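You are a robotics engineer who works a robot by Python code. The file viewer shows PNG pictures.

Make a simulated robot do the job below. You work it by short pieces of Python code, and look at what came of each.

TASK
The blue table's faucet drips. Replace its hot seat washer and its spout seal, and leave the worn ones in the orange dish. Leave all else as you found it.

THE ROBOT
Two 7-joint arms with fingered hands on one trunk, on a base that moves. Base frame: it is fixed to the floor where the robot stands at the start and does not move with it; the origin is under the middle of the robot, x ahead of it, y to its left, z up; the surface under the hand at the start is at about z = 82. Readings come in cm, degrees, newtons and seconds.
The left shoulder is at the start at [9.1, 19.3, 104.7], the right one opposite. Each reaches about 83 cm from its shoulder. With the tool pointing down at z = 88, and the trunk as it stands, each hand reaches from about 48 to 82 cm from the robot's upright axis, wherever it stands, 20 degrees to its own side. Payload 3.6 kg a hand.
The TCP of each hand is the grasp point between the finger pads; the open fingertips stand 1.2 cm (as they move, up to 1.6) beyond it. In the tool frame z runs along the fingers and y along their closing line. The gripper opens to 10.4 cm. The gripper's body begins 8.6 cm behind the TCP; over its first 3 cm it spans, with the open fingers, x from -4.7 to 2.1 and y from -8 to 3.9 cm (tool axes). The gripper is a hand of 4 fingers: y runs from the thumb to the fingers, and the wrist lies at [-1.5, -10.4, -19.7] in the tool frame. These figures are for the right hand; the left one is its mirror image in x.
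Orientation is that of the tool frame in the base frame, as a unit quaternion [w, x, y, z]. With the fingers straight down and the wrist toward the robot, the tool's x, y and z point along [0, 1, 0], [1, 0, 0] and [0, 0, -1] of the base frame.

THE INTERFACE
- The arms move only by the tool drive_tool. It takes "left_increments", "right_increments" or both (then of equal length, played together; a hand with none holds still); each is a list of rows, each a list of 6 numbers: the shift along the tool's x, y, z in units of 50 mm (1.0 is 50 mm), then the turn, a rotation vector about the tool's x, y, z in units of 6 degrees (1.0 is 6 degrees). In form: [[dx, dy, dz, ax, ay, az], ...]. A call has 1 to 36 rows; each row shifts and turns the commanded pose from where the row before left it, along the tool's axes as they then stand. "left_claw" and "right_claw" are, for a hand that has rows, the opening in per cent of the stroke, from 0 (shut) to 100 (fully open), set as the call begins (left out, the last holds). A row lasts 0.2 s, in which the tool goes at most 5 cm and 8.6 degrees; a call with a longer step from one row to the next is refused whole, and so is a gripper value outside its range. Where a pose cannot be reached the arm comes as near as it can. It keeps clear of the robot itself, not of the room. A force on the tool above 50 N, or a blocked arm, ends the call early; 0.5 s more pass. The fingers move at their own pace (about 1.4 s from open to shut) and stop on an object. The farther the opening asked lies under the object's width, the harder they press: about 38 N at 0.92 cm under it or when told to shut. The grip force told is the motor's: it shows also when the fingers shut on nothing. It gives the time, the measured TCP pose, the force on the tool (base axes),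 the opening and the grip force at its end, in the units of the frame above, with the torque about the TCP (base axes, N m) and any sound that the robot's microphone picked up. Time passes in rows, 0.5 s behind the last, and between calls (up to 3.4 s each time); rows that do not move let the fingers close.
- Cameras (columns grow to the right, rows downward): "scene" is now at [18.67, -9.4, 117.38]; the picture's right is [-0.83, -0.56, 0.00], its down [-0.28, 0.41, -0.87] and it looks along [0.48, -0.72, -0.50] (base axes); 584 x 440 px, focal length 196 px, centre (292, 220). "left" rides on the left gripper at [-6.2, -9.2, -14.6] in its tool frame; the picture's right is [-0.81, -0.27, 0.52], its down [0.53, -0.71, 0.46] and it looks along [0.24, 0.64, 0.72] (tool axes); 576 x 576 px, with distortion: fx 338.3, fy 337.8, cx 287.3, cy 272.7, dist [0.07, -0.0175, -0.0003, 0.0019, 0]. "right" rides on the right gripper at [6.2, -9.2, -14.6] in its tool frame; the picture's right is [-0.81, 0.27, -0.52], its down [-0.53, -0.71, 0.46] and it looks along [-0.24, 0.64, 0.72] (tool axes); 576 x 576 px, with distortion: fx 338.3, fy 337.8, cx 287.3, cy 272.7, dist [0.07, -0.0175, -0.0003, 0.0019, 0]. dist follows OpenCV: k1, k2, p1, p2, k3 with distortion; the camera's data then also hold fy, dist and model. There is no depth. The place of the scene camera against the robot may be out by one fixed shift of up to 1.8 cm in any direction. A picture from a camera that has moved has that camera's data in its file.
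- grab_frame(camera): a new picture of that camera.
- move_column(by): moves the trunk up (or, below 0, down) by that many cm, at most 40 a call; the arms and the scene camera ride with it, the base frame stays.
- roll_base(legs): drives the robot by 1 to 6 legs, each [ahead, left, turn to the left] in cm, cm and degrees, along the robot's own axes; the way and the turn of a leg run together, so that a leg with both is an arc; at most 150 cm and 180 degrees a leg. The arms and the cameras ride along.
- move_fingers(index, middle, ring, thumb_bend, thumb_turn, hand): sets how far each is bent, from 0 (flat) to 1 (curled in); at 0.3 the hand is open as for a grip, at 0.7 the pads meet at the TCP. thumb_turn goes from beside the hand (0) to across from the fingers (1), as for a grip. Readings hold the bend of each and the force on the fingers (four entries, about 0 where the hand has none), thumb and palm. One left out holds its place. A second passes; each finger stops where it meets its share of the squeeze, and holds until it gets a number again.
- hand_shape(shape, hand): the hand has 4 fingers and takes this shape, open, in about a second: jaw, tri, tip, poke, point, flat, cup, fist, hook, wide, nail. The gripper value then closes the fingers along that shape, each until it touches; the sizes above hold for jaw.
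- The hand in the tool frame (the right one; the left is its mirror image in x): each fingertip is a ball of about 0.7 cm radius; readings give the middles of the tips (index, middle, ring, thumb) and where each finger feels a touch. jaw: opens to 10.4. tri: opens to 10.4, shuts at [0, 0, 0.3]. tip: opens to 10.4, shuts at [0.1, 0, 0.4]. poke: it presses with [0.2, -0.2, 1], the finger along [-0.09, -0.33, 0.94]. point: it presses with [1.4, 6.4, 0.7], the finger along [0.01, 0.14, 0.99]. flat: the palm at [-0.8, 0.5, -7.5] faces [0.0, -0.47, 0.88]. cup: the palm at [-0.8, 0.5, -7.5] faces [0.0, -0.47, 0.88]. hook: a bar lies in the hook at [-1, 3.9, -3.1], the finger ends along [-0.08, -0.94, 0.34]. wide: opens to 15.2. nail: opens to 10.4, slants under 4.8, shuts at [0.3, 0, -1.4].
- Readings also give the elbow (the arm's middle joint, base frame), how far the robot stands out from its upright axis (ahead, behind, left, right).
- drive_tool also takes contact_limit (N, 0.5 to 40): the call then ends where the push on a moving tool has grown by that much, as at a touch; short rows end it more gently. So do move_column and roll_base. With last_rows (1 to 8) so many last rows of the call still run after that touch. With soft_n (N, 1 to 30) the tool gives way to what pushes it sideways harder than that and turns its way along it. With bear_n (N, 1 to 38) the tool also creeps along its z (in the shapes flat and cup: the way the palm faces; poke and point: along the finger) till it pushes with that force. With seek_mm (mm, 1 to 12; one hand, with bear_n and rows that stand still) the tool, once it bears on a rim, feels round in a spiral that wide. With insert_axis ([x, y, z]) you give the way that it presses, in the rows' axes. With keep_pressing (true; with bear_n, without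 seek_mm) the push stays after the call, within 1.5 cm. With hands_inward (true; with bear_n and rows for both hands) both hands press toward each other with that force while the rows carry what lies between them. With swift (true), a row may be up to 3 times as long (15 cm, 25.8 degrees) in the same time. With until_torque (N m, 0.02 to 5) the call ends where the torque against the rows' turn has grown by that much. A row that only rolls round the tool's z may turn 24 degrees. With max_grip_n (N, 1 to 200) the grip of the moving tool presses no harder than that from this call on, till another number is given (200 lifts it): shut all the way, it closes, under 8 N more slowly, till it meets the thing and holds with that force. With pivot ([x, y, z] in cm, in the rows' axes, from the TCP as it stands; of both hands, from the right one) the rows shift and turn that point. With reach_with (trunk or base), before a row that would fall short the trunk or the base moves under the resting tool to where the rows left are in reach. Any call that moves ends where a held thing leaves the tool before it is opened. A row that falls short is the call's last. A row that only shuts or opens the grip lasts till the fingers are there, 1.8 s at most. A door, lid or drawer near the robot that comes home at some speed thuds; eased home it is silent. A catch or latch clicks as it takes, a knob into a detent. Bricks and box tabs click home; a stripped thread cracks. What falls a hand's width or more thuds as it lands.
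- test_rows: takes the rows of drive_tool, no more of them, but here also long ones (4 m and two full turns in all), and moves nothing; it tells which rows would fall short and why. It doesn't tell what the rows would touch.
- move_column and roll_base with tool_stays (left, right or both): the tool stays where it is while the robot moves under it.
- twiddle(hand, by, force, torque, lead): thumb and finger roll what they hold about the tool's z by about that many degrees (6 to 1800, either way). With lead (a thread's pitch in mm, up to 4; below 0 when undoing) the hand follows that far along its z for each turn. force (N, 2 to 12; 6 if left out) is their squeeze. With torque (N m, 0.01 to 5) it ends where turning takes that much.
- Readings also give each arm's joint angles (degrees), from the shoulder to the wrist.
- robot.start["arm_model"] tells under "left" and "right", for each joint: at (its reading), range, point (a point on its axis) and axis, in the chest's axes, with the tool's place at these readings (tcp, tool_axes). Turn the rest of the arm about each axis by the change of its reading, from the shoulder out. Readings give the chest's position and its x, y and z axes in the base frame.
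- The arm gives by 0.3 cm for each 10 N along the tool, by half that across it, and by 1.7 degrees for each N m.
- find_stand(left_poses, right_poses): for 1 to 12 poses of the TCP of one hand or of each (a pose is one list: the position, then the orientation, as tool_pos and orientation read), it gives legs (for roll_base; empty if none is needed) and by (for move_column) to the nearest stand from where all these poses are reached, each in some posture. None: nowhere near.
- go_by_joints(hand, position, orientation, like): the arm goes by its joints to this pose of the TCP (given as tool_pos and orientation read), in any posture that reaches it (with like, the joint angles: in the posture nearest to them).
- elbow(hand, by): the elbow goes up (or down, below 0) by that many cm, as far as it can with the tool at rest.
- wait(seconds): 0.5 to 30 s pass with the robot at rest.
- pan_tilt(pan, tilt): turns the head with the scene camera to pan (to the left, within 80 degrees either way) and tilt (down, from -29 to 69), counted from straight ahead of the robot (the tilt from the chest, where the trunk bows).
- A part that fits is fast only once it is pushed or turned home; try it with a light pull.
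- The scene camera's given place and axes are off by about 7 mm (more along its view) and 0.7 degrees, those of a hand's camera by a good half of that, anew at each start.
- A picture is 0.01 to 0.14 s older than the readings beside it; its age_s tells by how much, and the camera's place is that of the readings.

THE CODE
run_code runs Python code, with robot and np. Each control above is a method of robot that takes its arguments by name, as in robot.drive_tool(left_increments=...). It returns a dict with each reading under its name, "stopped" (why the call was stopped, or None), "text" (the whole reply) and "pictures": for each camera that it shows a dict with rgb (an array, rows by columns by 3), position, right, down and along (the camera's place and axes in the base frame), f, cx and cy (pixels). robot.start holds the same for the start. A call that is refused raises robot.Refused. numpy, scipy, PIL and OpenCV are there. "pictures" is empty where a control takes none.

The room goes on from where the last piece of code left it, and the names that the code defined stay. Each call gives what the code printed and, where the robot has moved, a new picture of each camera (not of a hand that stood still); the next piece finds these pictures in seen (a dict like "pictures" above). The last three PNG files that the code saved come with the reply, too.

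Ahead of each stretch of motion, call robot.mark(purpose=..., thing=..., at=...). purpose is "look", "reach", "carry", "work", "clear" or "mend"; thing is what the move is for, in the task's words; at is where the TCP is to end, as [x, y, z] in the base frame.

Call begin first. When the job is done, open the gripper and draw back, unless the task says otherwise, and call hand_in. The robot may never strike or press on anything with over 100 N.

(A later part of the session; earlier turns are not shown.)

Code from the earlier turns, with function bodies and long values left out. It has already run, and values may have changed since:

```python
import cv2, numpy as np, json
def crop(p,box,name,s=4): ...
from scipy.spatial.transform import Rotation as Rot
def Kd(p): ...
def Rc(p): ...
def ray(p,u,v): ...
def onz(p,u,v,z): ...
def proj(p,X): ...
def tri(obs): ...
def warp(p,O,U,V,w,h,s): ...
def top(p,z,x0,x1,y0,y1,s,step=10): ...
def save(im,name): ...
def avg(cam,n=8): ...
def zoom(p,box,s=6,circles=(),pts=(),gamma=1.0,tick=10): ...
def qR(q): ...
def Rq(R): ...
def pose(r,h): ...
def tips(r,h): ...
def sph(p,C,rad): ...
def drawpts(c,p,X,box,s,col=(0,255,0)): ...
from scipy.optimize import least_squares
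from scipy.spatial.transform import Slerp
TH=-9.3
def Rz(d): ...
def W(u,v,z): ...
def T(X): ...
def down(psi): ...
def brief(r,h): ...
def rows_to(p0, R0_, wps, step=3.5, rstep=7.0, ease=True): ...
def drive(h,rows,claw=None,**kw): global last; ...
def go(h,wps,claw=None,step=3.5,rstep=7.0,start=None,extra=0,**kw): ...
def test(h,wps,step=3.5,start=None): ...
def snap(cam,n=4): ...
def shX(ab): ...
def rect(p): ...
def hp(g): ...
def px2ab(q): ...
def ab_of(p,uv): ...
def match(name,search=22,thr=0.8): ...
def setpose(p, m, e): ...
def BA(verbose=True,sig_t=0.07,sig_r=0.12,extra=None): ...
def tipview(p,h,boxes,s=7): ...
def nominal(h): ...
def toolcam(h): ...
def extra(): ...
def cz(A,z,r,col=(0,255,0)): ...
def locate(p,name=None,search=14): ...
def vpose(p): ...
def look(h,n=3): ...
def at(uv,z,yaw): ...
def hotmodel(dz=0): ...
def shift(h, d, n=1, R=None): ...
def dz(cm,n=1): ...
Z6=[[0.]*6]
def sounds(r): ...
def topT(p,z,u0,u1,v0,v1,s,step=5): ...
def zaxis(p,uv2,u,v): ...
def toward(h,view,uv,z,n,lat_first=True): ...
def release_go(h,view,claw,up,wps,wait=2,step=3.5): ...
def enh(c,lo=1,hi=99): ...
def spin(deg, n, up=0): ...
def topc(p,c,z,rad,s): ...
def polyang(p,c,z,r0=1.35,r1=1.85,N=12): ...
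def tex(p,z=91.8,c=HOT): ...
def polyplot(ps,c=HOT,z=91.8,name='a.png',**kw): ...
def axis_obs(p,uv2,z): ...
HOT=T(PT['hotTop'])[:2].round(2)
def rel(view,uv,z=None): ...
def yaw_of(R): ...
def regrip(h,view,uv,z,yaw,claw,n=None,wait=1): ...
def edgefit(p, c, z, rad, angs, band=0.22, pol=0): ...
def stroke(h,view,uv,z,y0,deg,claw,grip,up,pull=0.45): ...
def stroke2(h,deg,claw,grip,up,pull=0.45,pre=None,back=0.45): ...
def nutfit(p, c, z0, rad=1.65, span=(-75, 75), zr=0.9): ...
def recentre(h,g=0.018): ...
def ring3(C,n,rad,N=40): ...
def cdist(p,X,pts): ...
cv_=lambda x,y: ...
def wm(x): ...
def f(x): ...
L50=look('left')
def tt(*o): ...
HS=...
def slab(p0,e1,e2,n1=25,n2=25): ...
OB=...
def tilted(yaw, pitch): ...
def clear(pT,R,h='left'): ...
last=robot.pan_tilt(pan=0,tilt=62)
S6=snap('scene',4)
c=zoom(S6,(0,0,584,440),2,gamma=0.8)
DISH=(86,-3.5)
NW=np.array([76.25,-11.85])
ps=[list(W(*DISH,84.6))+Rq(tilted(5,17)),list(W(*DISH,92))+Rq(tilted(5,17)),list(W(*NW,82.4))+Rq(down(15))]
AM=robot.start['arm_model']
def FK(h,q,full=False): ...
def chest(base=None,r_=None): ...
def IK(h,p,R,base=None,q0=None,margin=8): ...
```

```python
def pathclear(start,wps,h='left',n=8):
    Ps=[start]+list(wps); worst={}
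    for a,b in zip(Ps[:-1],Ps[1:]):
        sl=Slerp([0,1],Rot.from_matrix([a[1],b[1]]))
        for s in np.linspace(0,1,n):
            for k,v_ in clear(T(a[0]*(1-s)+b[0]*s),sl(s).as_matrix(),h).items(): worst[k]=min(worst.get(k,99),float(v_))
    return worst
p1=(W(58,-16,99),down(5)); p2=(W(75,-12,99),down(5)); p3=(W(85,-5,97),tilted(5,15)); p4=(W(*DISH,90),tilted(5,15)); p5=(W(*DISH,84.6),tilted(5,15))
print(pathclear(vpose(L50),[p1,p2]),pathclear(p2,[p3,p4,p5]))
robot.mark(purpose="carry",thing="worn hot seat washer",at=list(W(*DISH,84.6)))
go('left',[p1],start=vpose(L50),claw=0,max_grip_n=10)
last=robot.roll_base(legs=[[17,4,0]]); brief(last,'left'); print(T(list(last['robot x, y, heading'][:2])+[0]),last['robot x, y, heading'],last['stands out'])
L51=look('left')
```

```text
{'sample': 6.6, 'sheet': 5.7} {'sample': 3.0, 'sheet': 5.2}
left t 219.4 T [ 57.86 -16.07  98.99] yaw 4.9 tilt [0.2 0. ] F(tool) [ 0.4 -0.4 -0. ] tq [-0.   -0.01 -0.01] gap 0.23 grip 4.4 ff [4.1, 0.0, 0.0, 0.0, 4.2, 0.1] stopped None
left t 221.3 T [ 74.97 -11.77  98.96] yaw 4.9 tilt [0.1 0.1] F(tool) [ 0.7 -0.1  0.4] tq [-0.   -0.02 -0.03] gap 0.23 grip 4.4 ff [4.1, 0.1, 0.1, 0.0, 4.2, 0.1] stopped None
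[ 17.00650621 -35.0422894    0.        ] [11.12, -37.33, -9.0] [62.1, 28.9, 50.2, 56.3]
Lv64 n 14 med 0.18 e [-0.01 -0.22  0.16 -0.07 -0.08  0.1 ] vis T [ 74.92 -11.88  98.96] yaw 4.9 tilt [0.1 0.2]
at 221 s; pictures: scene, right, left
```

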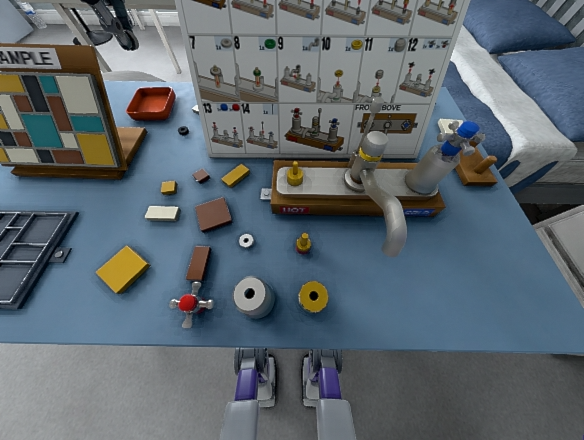

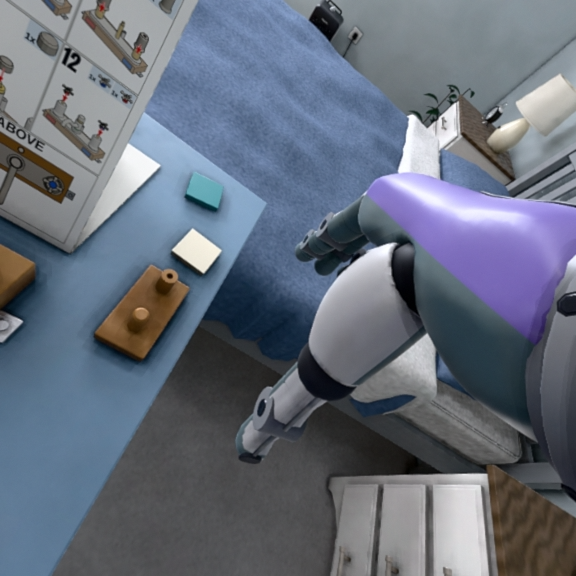

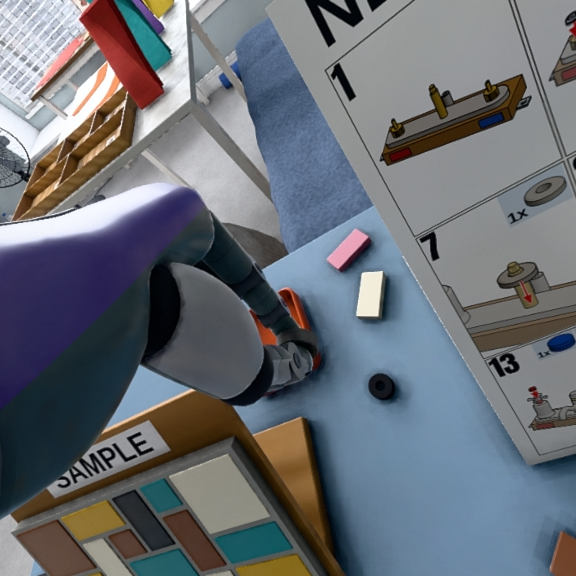

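```python
DISH=(85.6,-3.3)
p3=(W(85,-5,97),tilted(5,16)); p4=(W(*DISH,90),tilted(5,16)); p5=(W(*DISH,86),tilted(5,16))
test('left',[p3,p4,(W(*DISH,84.3),tilted(5,16))]); print(pathclear(vpose(L51),[p3,p4,(W(*DISH,84.3),tilted(5,16))]))
t=robot.test_rows(left_increments=rows_to(*vpose(L51),[p3,p4,p5]))
if 'every row' in t['text']:
    go('left',[p3,p4,p5],start=vpose(L51),step=3); print(T(last['left_elbow']),last['left_joint angles'])
    drive('left',shift('left',[0,0,-1.6],4),contact_limit=2); sounds(last)
```

```text
every row is in reach
left fingertips at the last pose, as now bent (base frame): [[84.6, -17.3, 83.7], [85.3, -16.3, 89.8], [85.3, -14.7, 90.5], [82.9, -17.2, 84.3]]
{'sample': 2.8, 'sheet': 5.3}
left t 223.8 T [85.51 -3.34 86.08] yaw 5.2 tilt [-15.4  -1.4] F(tool) [-0.1  0.7  0.5] tq [0.05 0.01 0.02] gap 0.09 grip 4.6 ff [4.2, 0.1, 0.0, 0.0, 3.7, 0.0] stopped None
[ 52.32947364   1.53684361 105.35      ] [128.1, 38.9, -87.3, 53.1, 82.0, -74.6, 19.7]
left t 224.9 T [85.65 -3.27 84.32] yaw 5.2 tilt [-15.4  -1.4] F(tool) [ 0.2 -0.4  0.2] tq [-0.    0.    0.01] gap 0.09 grip 4.5 ff [4.2, 0.1, 0.0, 0.0, 3.7, 0.1] stopped None
at 225 s; pictures: scene, left
```

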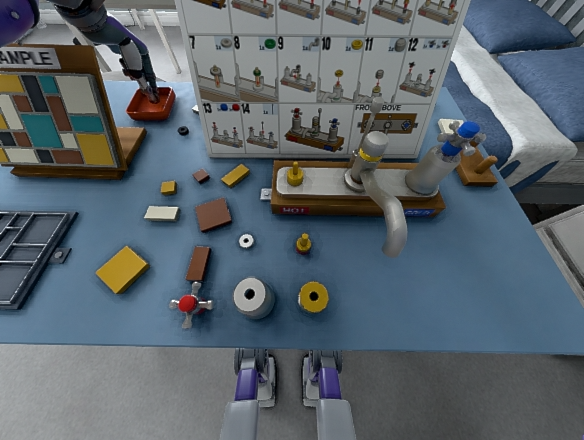

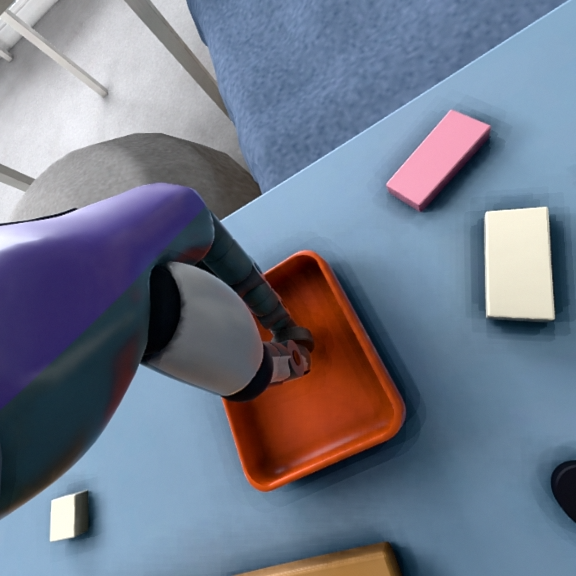

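```python
drive('left',shift('left',[0,0,-0.5],2),contact_limit=1.5)
YN=14
p,R=pose(last,'left')
w=[(p+[0,0,4.5],R),(W(82.5,-9,91),tilted(10,12)),(W(*NW,89),down(YN))]
print(pathclear((p,R),w))
robot.mark(purpose="reach",thing="new hot seat washer",at=list(W(*NW,82)))
drive('left',Z6*2+rows_to(p,R,w,step=2.5),claw=22); sounds(last)
last=robot.hand_shape(shape='nail',hand='left'); brief(last,'left'); print(last['left_fingertips'])
L52=look('left'); S7=snap('scene',6)
save(zoom(S7,(110,70,210,150),8,gamma=0.8),'a.png')
```

```text
left t 225.8 T [85.81 -3.17 83.91] yaw 5.2 tilt [-15.4  -1.4] F(tool) [ 0.7  0.1 -0.5] tq [0.01 0.01 0.05] gap 0.07 grip 4.4 ff [4.1, 0.0, 0.1, 0.0, 3.8, 0.1] stopped None
{'sample': 0.7, 'sheet': 1.9}
left t 229.5 T [ 76.16 -11.92  88.96] yaw 13.8 tilt [ 0.1 -0.2] F(tool) [-0.4  0.3  0.1] tq [-0.03 -0.01  0.02] gap 2.16 grip 0.0 ff [0.0, 0.0, 0.1, 0.0, 0.1, 0.0] stopped None
left t 230.4 T [ 76.17 -11.94  89.  ] yaw 13.6 tilt [ 0.  -0.2] F(tool) [-0.1 -0.5 -0.8] tq [-0.03 -0.   -0.02] gap 9.72 grip 0.0 ff [0.0, 0.1, 0.0, 0.1, 0.1, 0.0] stopped None
[[0.0, 5.9, 0.28], [0.82, -0.48, -4.67], [2.44, -0.63, -5.59], [0.0, -5.83, 0.2]]
Lv65 n 0 med 0.00 e [0. 0. 0. 0. 0. 0.] vis T [ 76.07 -11.81  89.  ] yaw 13.6 tilt [ 0.1 -0.2]
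at 232 s; pictures: scene, left, a.png
```

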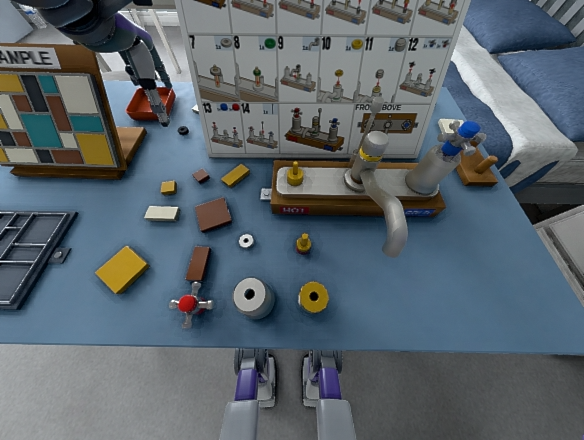

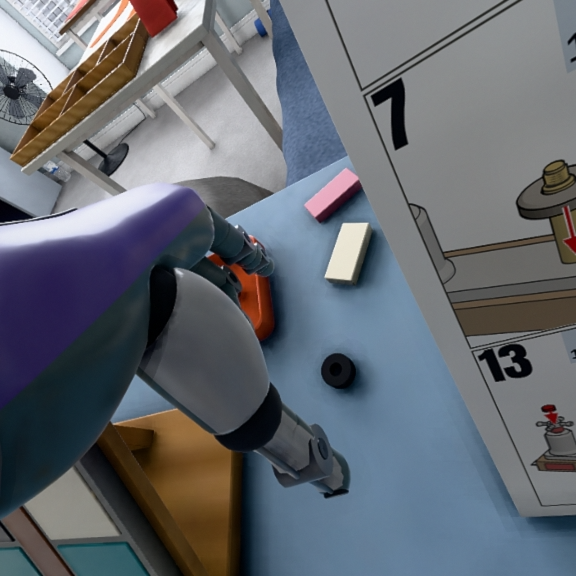

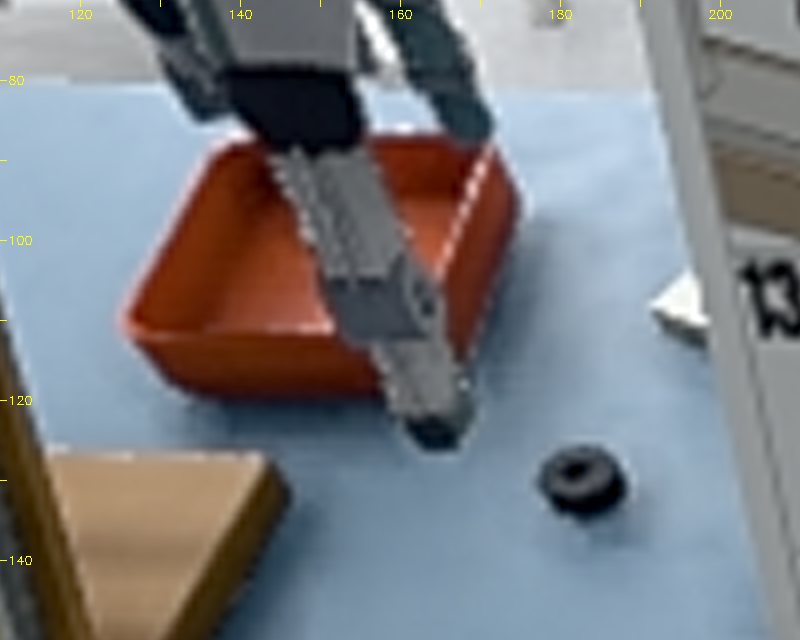

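```python
print(T(onz(L52,337,369.5,82.8)))
go('left',[(W(*NW,84.0),down(YN))],claw=31,step=1.5,start=vpose(L52),extra=2)
print(last['left_fingertips'],last['left_bend'])
L53=look('left',6); print(rel(L53,NW))
b=(240,280,380,420); c=zoom(L53,b,8,circles=[cz(W(*NW,0),82.8,1.05),cz(W(*NW,0),82.8,0.42),cz(W(*NW,0),82.0,1.05)],gamma=0.6)
for t in tips(last,'left')[[0,3]]: drawpts(c,L53,sph(L53,t,0.7),b,8,(255,0,255))
save(c,'a.png')
S7=snap('scene',6); save(zoom(S7,(110,70,210,150),8,gamma=0.8),'b.png')
```

```text
[ 76.28840151 -11.88925085  82.8       ]
left t 235.5 T [ 76.07 -11.74  83.93] yaw 13.9 tilt [-0.  -0.3] F(tool) [-0.6 -0.3 -0.1] tq [-0.04 -0.    0.01] gap 3.07 grip 0.1 ff [0.0, 0.1, 0.1, 0.0, 0.0, 0.1] stopped None
[[-0.19, 1.92, -1.53], [0.8, -0.39, -4.84], [2.53, -0.7, -5.64], [-0.2, -2.32, -1.62]] [0.71, 0.94, 0.96, 0.5, 1.0]
Lv66 n 0 med 0.00 e [0. 0. 0. 0. 0. 0.] vis T [ 76.28 -11.75  84.18] yaw 14.1 tilt [-0.1 -0.2]
[-0.09 -0.06  0.  ]
at 235 s; pictures: scene, left, a.png, b.png
```

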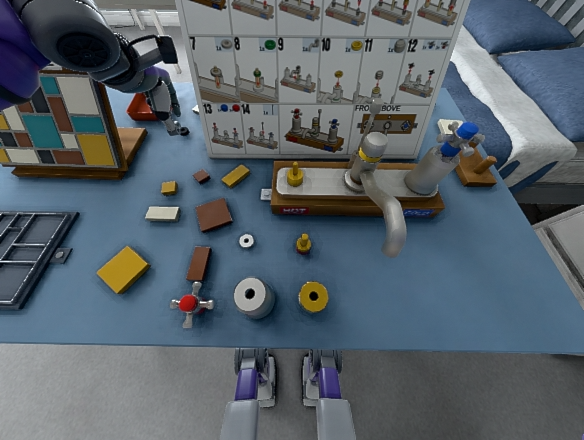

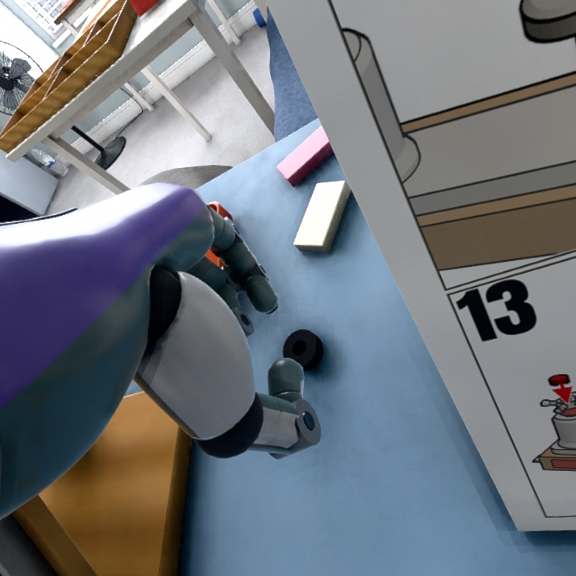

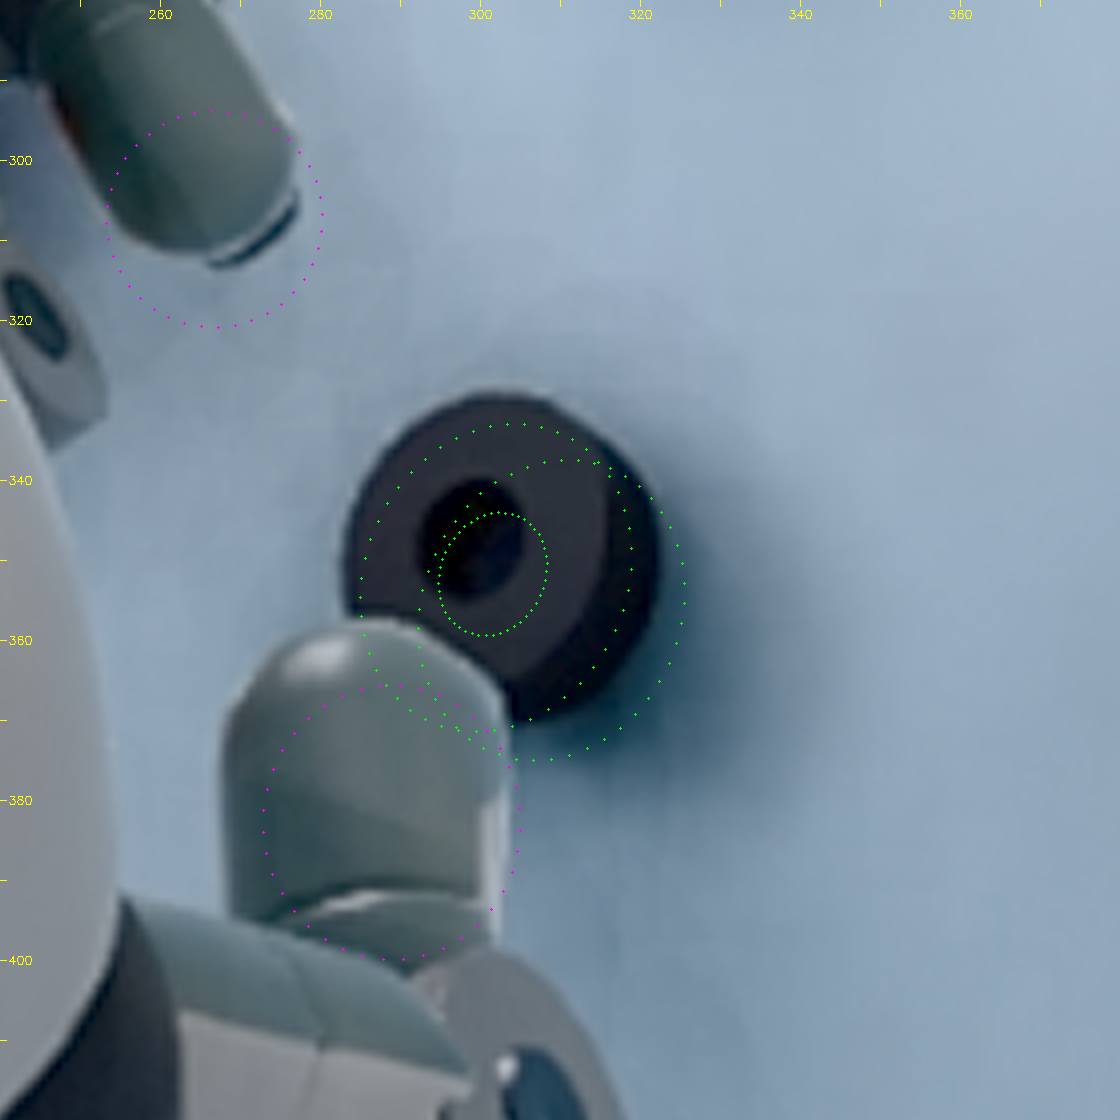

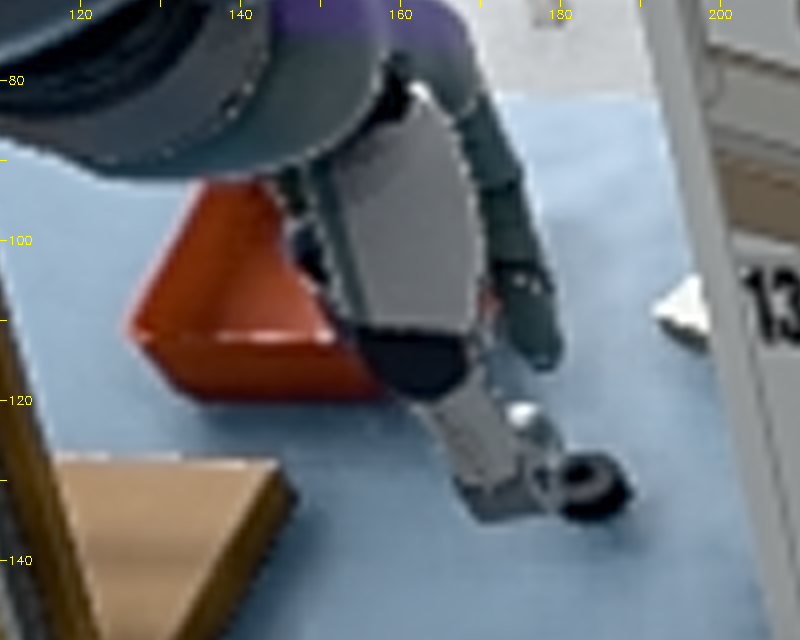

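```python
def toolview(p):
    c=toolcam(p['cam']); c['rgb']=p['rgb']; return c
def circfit(p,C0,n0,rads,free='xy',band=3.5,iters=3,mask=None,verbose=False):
    # fit concentric circles [(radius, offset along n)] to image edges; C moves in the plane z=const of p's frame
    g=cv2.GaussianBlur(np.log(p['rgb'].astype(np.float32)+10),(0,0),0.7); C=np.array(C0,float); n0=np.array(n0,float)
    for it in range(iters):
        obs=[]
        for rad,off,rng in rads:
            X=ring3(C+off*n0,n0,rad,72); X2=ring3(C+off*n0,n0,rad*1.05,72); q=proj(p,X); tq=np.roll(q,-1,0)-np.roll(q,1,0); nn=np.stack([tq[:,1],-tq[:,0]],1); nn/=np.linalg.norm(nn,axis=1)[:,None]
            s=np.arange(-band,band+.01,0.1); cen=proj(p,C+off*n0)
            for i in range(72):
                ang=np.degrees(np.arctan2(*(q[i]-cen)[::-1]))%360
                if rng is not None and not any((ang-a)%360<=(b_-a) for a,b_ in rng): continue
                uv=(q[i]+s[:,None]*nn[i]).astype(np.float32); pr=cv2.remap(g,uv[None,:,0],uv[None,:,1],cv2.INTER_CUBIC)[0]
                d=np.linalg.norm(np.gradient(pr,axis=0),axis=1); k=d.argmax()
                if 0<k<len(s)-1: obs.append((X[i]-C,uv[k],nn[i],X2[i]-X[i]))
        D=np.array([o[0] for o in obs]); Q=np.array([o[1] for o in obs]); N=np.array([o[2] for o in obs])
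        f=lambda x:((proj(p,C+[x[0],x[1],0]+D)-Q)*N).sum(1)
        sol=least_squares(f,[0,0],loss='cauchy',f_scale=0.4); C=C+[sol.x[0],sol.x[1],0]; band=max(band*0.7,1.5)
    return C,round(float(np.median(np.abs(sol.fun))),2),len(obs)
tv=toolview(L53)
for dzz in(1.05,1.15,1.3):
    Cw=onz(tv,298.7,347.3,dzz); print(dzz,Cw.round(2),circfit(tv,Cw,[0,0,1],[(1.05,0,[(170,290)]),(0.42,0,None),(1.05,0.78,[(-40,70)])]))
print(last['left_tool_pos'],last['left_joint angles'],[T(chest()[0]+chest()[1]@FK('left',last['left_joint angles'])[0])])
```

```text
1.05 [-0.15  0.08  1.05] (array([-0.14882153,  0.06183475,  1.05      ]), 0.22, 115)
1.15 [-0.11  0.13  1.15] (array([-0.11409719,  0.11297   ,  1.15      ]), 0.24, 115)
1.3 [-0.05  0.22  1.3 ] (array([-0.05414218,  0.20045297,  1.3       ]), 0.25, 115)
[73.17, -23.88, 83.93] [128.0, 55.5, -94.4, 109.1, 55.5, -74.2, 73.2] [array([ 76.05839693, -11.80618403,  84.05895929])]
at 235 s; pictures: none, as the robot has not moved
```

```python
drive('left',[[0.12/5,0.25/5,0.8/5,0,0,0]]+dz(-1.4,2),contact_limit=2)
drive('left',Z6*3,bear_n=3); print(last['left_fingertips'],last.get('left_touch'))
L54=snap('left'); 
save(zoom(toolview(L54),(230,280,350,400),8,gamma=0.6),'a.png')
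```

```text
left t 236.8 T [ 76.43 -11.72  81.84] yaw 13.9 tilt [-0.  -0.3] F(tool) [ 0.5 -0.2 -0. ] tq [0.01 0.01 0.06] gap 3.29 grip 0.1 ff [0.0, 0.0, 0.1, 0.0, 0.1, 0.1] stopped None
left t 237.7 T [ 76.41 -11.71  81.51] yaw 13.9 tilt [-0.  -0.3] F(tool) [ 0.1  0.8 -1.3] tq [0.   0.   0.02] gap 3.29 grip 0.1 ff [0.0, 0.1, 0.1, 0.0, 0.0, 0.0] stopped None
[[-0.15, 2.46, -1.42], [0.88, -0.39, -4.72], [2.56, -0.66, -5.63], [-0.12, -2.45, -1.52]] None
at 238 s; pictures: scene, left, a.png
```

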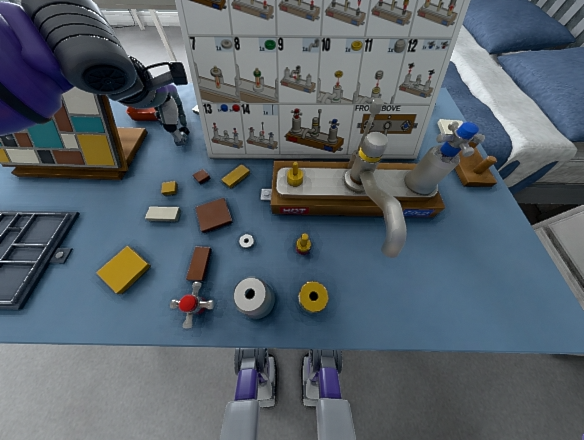

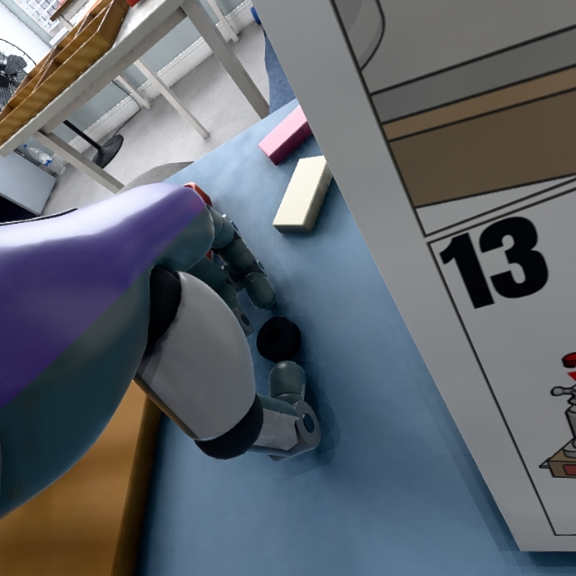

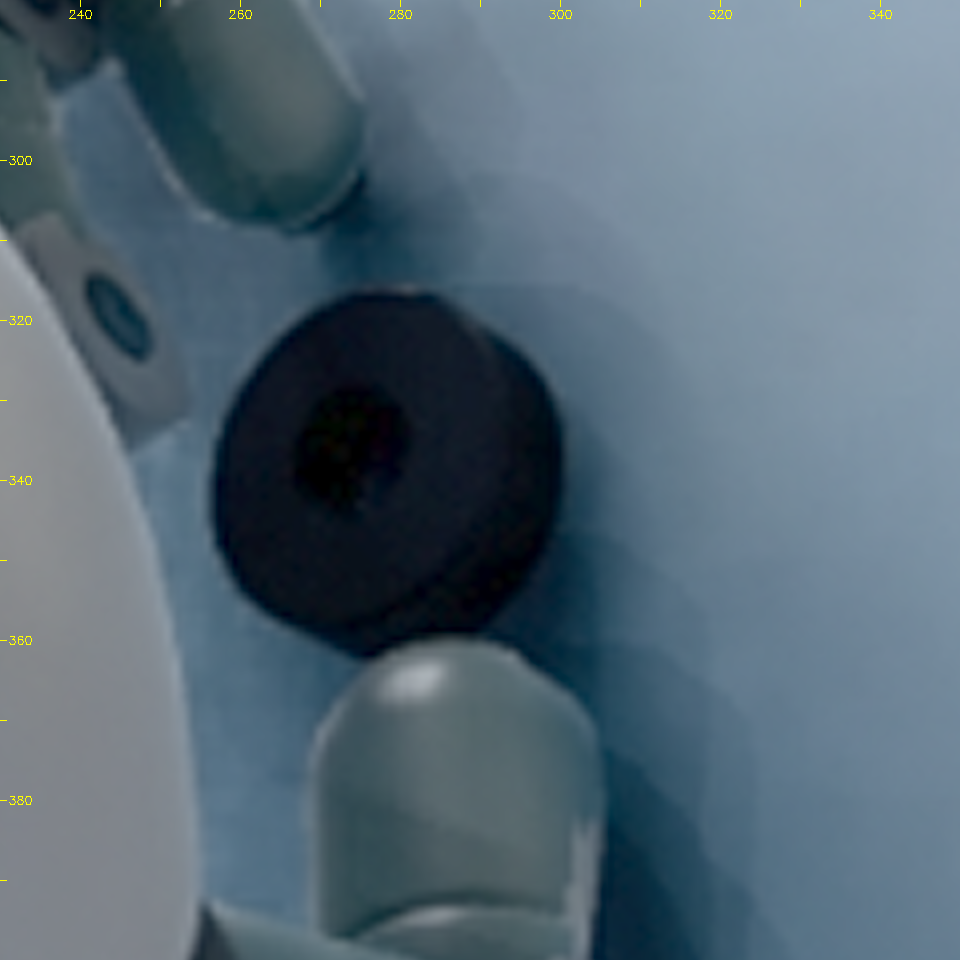

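```python
tv=toolview(L54); print(circfit(tv,onz(tv,273.7,336,-1.25),[0,0,1],[(1.05,0,[(150,290)]),(1.05,0.78,[(-40,50)])]))
drive('left',Z6*5,bear_n=3); print(last['left_fingertips'],last.get('left_touch'))
drive('left',Z6*3,claw=0,max_grip_n=5,bear_n=3); print(last['left_fingertips'],last.get('left_touch'))
L55=snap('left',6)
save(zoom(toolview(L55),(230,280,350,400),8,gamma=0.55),'a.png')
```

```text
(array([-0.02238143, -0.0212414 , -1.25      ]), 0.21, 42)
left t 238.9 T [ 76.51 -11.74  81.39] yaw 14.2 tilt [0. 0.] F(tool) [ 1.1  0.2 -3. ] tq [-0.03 -0.    0.02] gap 3.21 grip 0.0 ff [2.5, 0.0, 0.1, 0.1, 0.0, 0.0] stopped None
[[-0.23, 2.26, -1.37], [0.88, -0.39, -4.72], [2.56, -0.66, -5.63], [-0.29, -2.37, -1.49]] [[-0.62, 1.93, -0.69], None, None, None]
left t 240.7 T [ 76.37 -11.65  81.31] yaw 14.2 tilt [-0.1  0.1] F(tool) [-0.2  0.5 -2.8] tq [-0.04 -0.    0.02] gap 1.72 grip 5.0 ff [7.3, 0.0, 0.0, 0.0, 5.0, 0.0] stopped None
[[-0.27, 1.49, -1.39], [0.93, -0.4, -5.48], [2.56, -0.6, -6.35], [-0.3, -1.71, -1.54]] [[-0.31, 1.23, -1.01], None, None, [-0.32, -1.15, -1.5]]
at 241 s; pictures: scene, left, a.png
```

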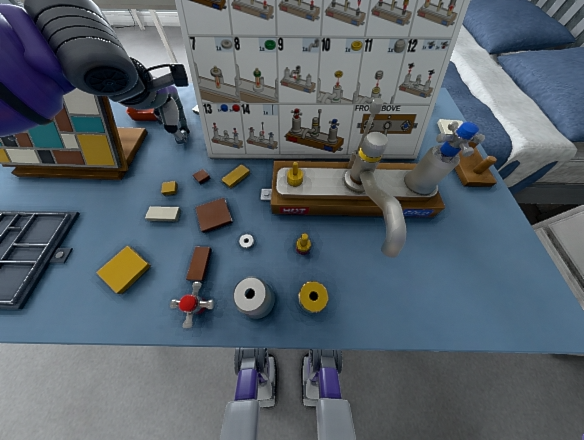

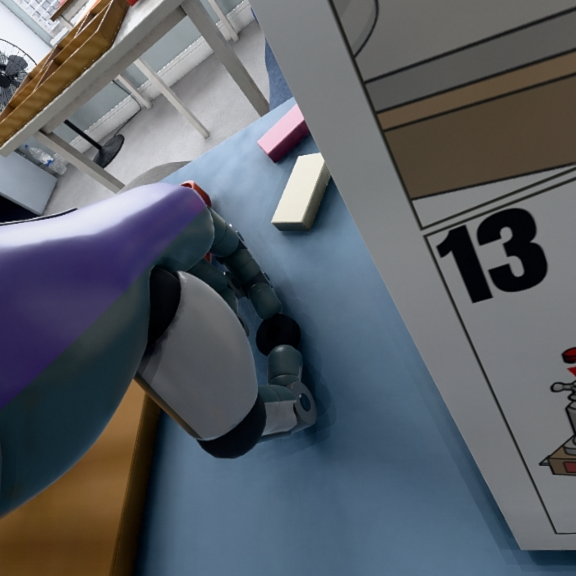

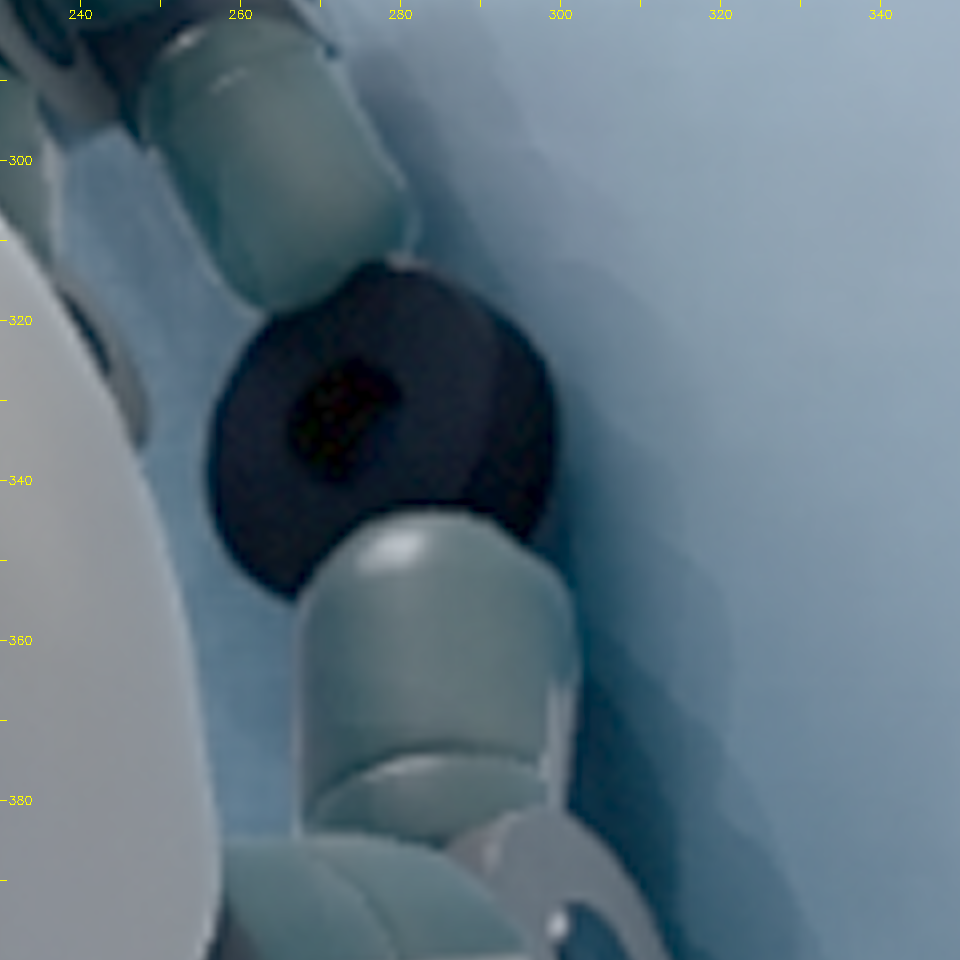

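```python
robot.mark(purpose="carry",thing="new hot seat washer",at=list(W(*NW,82.2)))
drive('left',dz(0.9,2)+Z6*1); sounds(last); print(last['left_fingertips'],last.get('left_touch'))
L56=snap('left',6)
save(zoom(toolview(L56),(230,280,350,400),8,gamma=0.55),'a.png')
```

```text
left t 241.4 T [ 76.36 -11.65  81.93] yaw 14.1 tilt [-0.2  0.1] F(tool) [ 0.2  0.5 -0.4] tq [ 0.02  0.02 -0.02] gap 1.7 grip 5.2 ff [4.4, 0.0, 0.0, 0.1, 4.4, 0.0] stopped None
[[-0.36, 1.55, -1.48], [0.9, -0.36, -5.69], [2.59, -0.46, -6.39], [-0.3, -1.71, -1.54]] [[-0.22, 1.06, -1.24], None, None, [-0.34, -1.05, -1.49]]
at 241 s; pictures: scene, left, a.png
```

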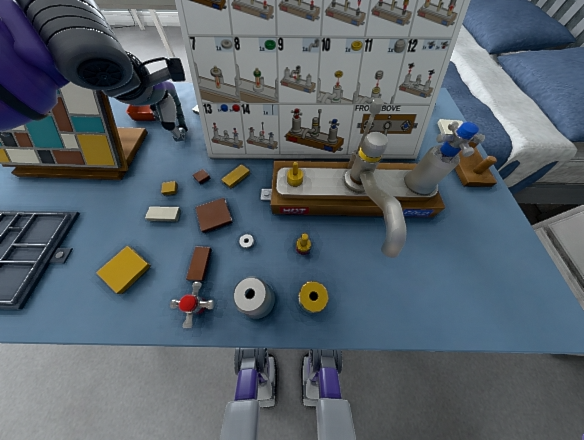

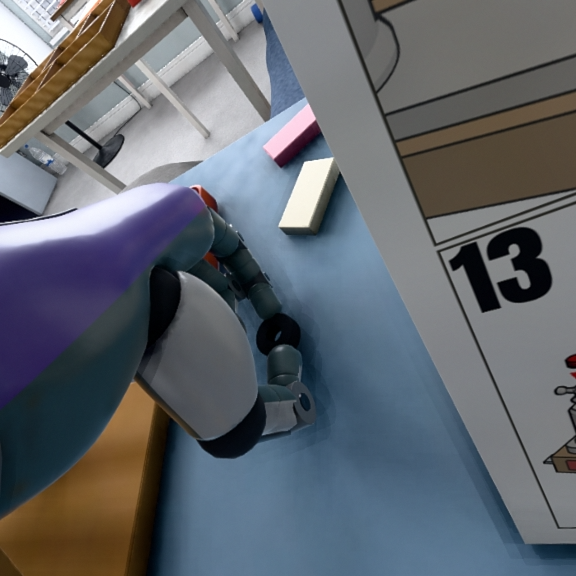

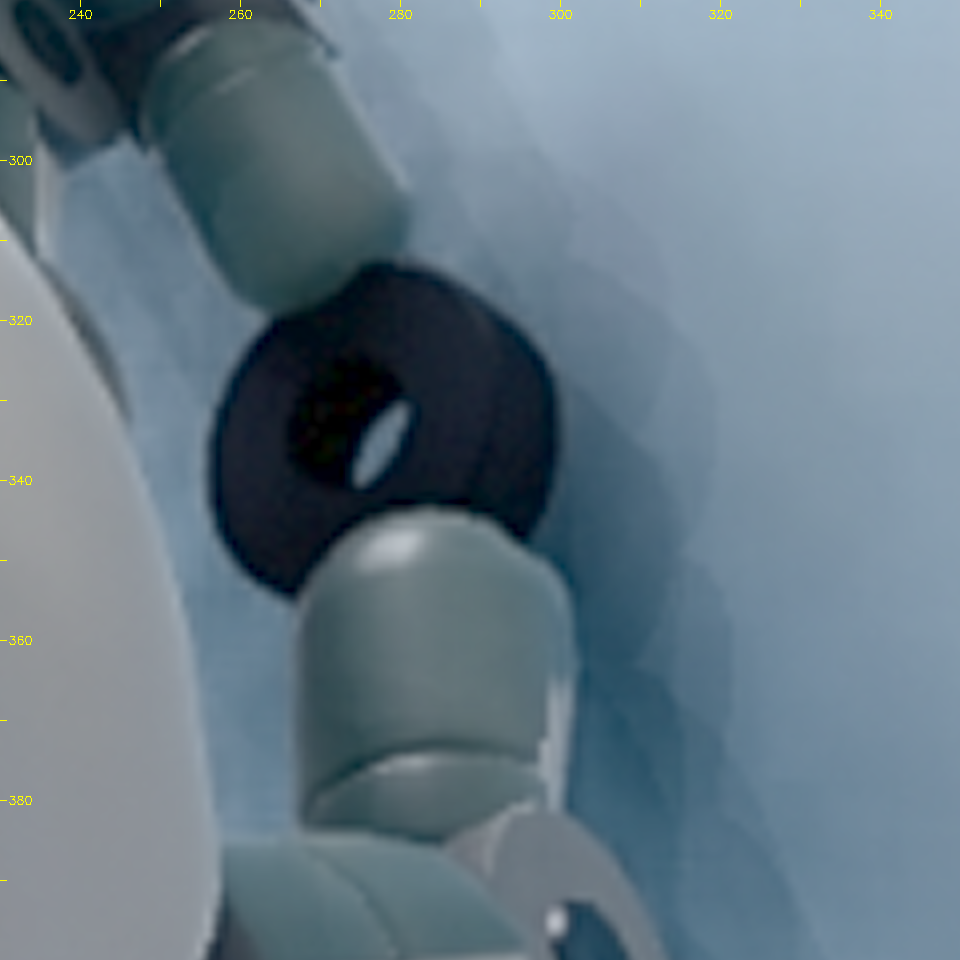

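```python
def posefit(p,C0,n0,rads,band=2.5,iters=4,zsig=0.06,nsig=5,r=None):
    # like circfit, with tilt and height free (priors)
    g=cv2.GaussianBlur(np.log(p['rgb'].astype(np.float32)+10),(0,0),0.7); x=np.zeros(5); C0=np.array(C0,float); n0=np.array(n0,float)
    def geo(x): return C0+x[:3],Rot.from_rotvec(np.radians([x[3],x[4],0])).as_matrix()
    for it in range(iters):
        obs=[]; C,Rr=geo(x)
        for rad,off,rng in rads:
            D=ring3(off*n0,n0,rad,72); q=proj(p,C+D@Rr.T); tq=np.roll(q,-1,0)-np.roll(q,1,0); nn=np.stack([tq[:,1],-tq[:,0]],1); nn/=np.linalg.norm(nn,axis=1)[:,None]
            s=np.arange(-band,band+.01,0.1); cen=q.mean(0)
            for i in range(72):
                ang=np.degrees(np.arctan2(*(q[i]-cen)[::-1]))%360
                if rng is not None and not any((ang-a)%360<=(b_-a) for a,b_ in rng): continue
                uv=(q[i]+s[:,None]*nn[i]).astype(np.float32); pr=cv2.remap(g,uv[None,:,0],uv[None,:,1],cv2.INTER_CUBIC)[0]
                d=np.linalg.norm(np.gradient(pr,axis=0),axis=1); k=d.argmax()
                if 0<k<len(s)-1: obs.append((D[i],uv[k],nn[i]))
        D=np.array([o[0] for o in obs]); Q=np.array([o[1] for o in obs]); N=np.array([o[2] for o in obs])
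        def f(x):
            C,Rr=geo(x); return np.concatenate([((proj(p,C+D@Rr.T)-Q)*N).sum(1),[x[2]/zsig,x[3]/nsig*.4,x[4]/nsig*.4]])
        sol=least_squares(f,x,loss='cauchy',f_scale=0.4); x=sol.x; band=max(band*0.7,1.3)
    C,Rr=geo(x); return C.round(3),(Rr@n0).round(3),round(float(np.median(np.abs(sol.fun))),2)
WR=[(1.05,0,[(130,215),(285,300)]),(0.42,0,[(150,330)]),(1.05,0.78,[(-55,30)]),(0.42,0.78,[(170,260)])]
last=robot.wait(seconds=2); brief(last,'left'); print(last['left_fingertips'],last.get('left_touch'))
L57=snap('left',6)
for q in (L55,L56,L57):
    tv=toolview(q); print(posefit(tv,onz(tv,273,332.5,-1.47),[0,0,1],WR))
save(np.hstack([zoom(toolview(q),(245,300,315,370),9,gamma=0.5) for q in (L56,L57)]),'a.png')
```

```text
left t 243.4 T [ 76.38 -11.65  81.97] yaw 14.1 tilt [-0.2  0.1] F(tool) [-0.7  0.2 -0. ] tq [ 0.01 -0.01  0.  ] gap 1.7 grip 5.1 ff [4.5, 0.0, 0.0, 0.0, 4.4, 0.1] stopped None
[[-0.36, 1.55, -1.48], [0.9, -0.36, -5.69], [2.59, -0.46, -6.39], [-0.3, -1.71, -1.54]] [[-0.15, 1.02, -1.29], None, None, [-0.35, -1.11, -1.45]]
(array([-0.132,  0.02 , -1.471]), array([-0.018,  0.005,  1.   ]), 0.23)
(array([-0.143,  0.039, -1.467]), array([-0.014,  0.022,  1.   ]), 0.32)
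(array([-0.141,  0.045, -1.462]), array([-0.008,  0.005,  1.   ]), 0.26)
at 243 s; pictures: scene, a.png
```

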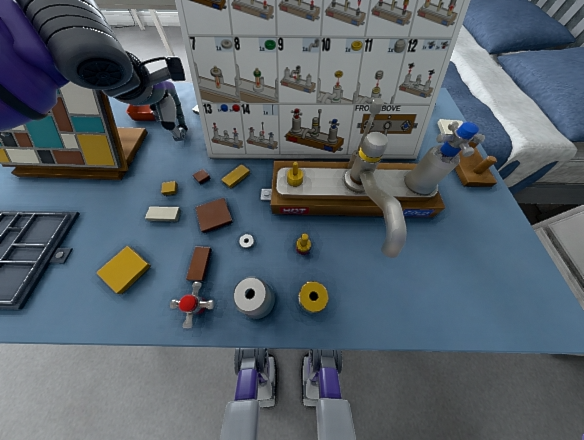

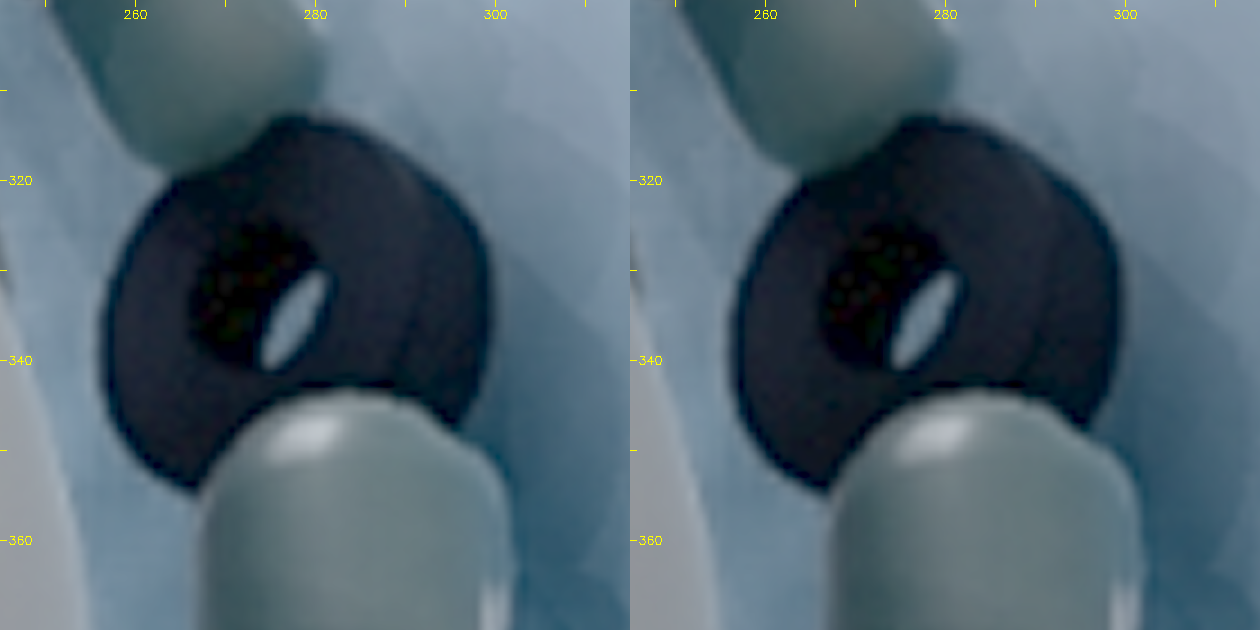

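```python
p,R=pose(last,'left')
w=[(W(76.3,-11.7,85),down(14)),(W(73.5,-11.7,91),down(10))]
pc=pathclear((p,R),w+[(W(56.5,-15.7,91),down(10))]); print(pc)
robot.mark(purpose="carry",thing="new hot seat washer",at=list(W(*HOT,87.3)))
if min(pc.values())>1.2:
    go('left',w,step=1.6)
    last=robot.roll_base(legs=[[-17.1,-4.4,0]]); brief(last,'left'); print(T(list(last['robot x, y, heading'][:2])+[0]),last['robot x, y, heading'])
    S8=snap('scene',6); save(zoom(S8,(130,35,210,100),10,gamma=0.7),'a.png')
    L58=look('left')
    save(zoom(toolview(L58),(245,300,315,370),9,gamma=0.5),'b.png')
```

```text
{'sample': 1.3, 'sheet': 3.2}
left t 245.4 T [ 73.44 -11.68  91.22] yaw 9.9 tilt [-0.2  0.1] F(tool) [0.6 0.1 0. ] tq [ 0.03  0.03 -0.01] gap 1.67 grip 5.0 ff [5.3, 0.0, 0.0, 0.1, 5.1, 0.1] stopped None
left t 247.2 T [ 56.2  -16.14  91.29] yaw 10.1 tilt [-0.3  0. ] F(tool) [0.2 0.2 0.1] tq [-0.05 -0.   -0.  ] gap 1.66 grip 5.5 ff [5.0, 0.0, 0.0, 0.1, 5.1, 0.0] stopped None
[  0.47779495 -39.67427645   0.        ] [-5.94, -39.23, -8.9]
Lv67 n 17 med 0.07 e [ 0.03 -0.06  0.05  0.06 -0.05  0.05] vis T [ 56.11 -16.22  91.22] yaw 10.1 tilt [-0.2  0.1]
at 247 s; pictures: scene, right, left, a.png, b.png
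```

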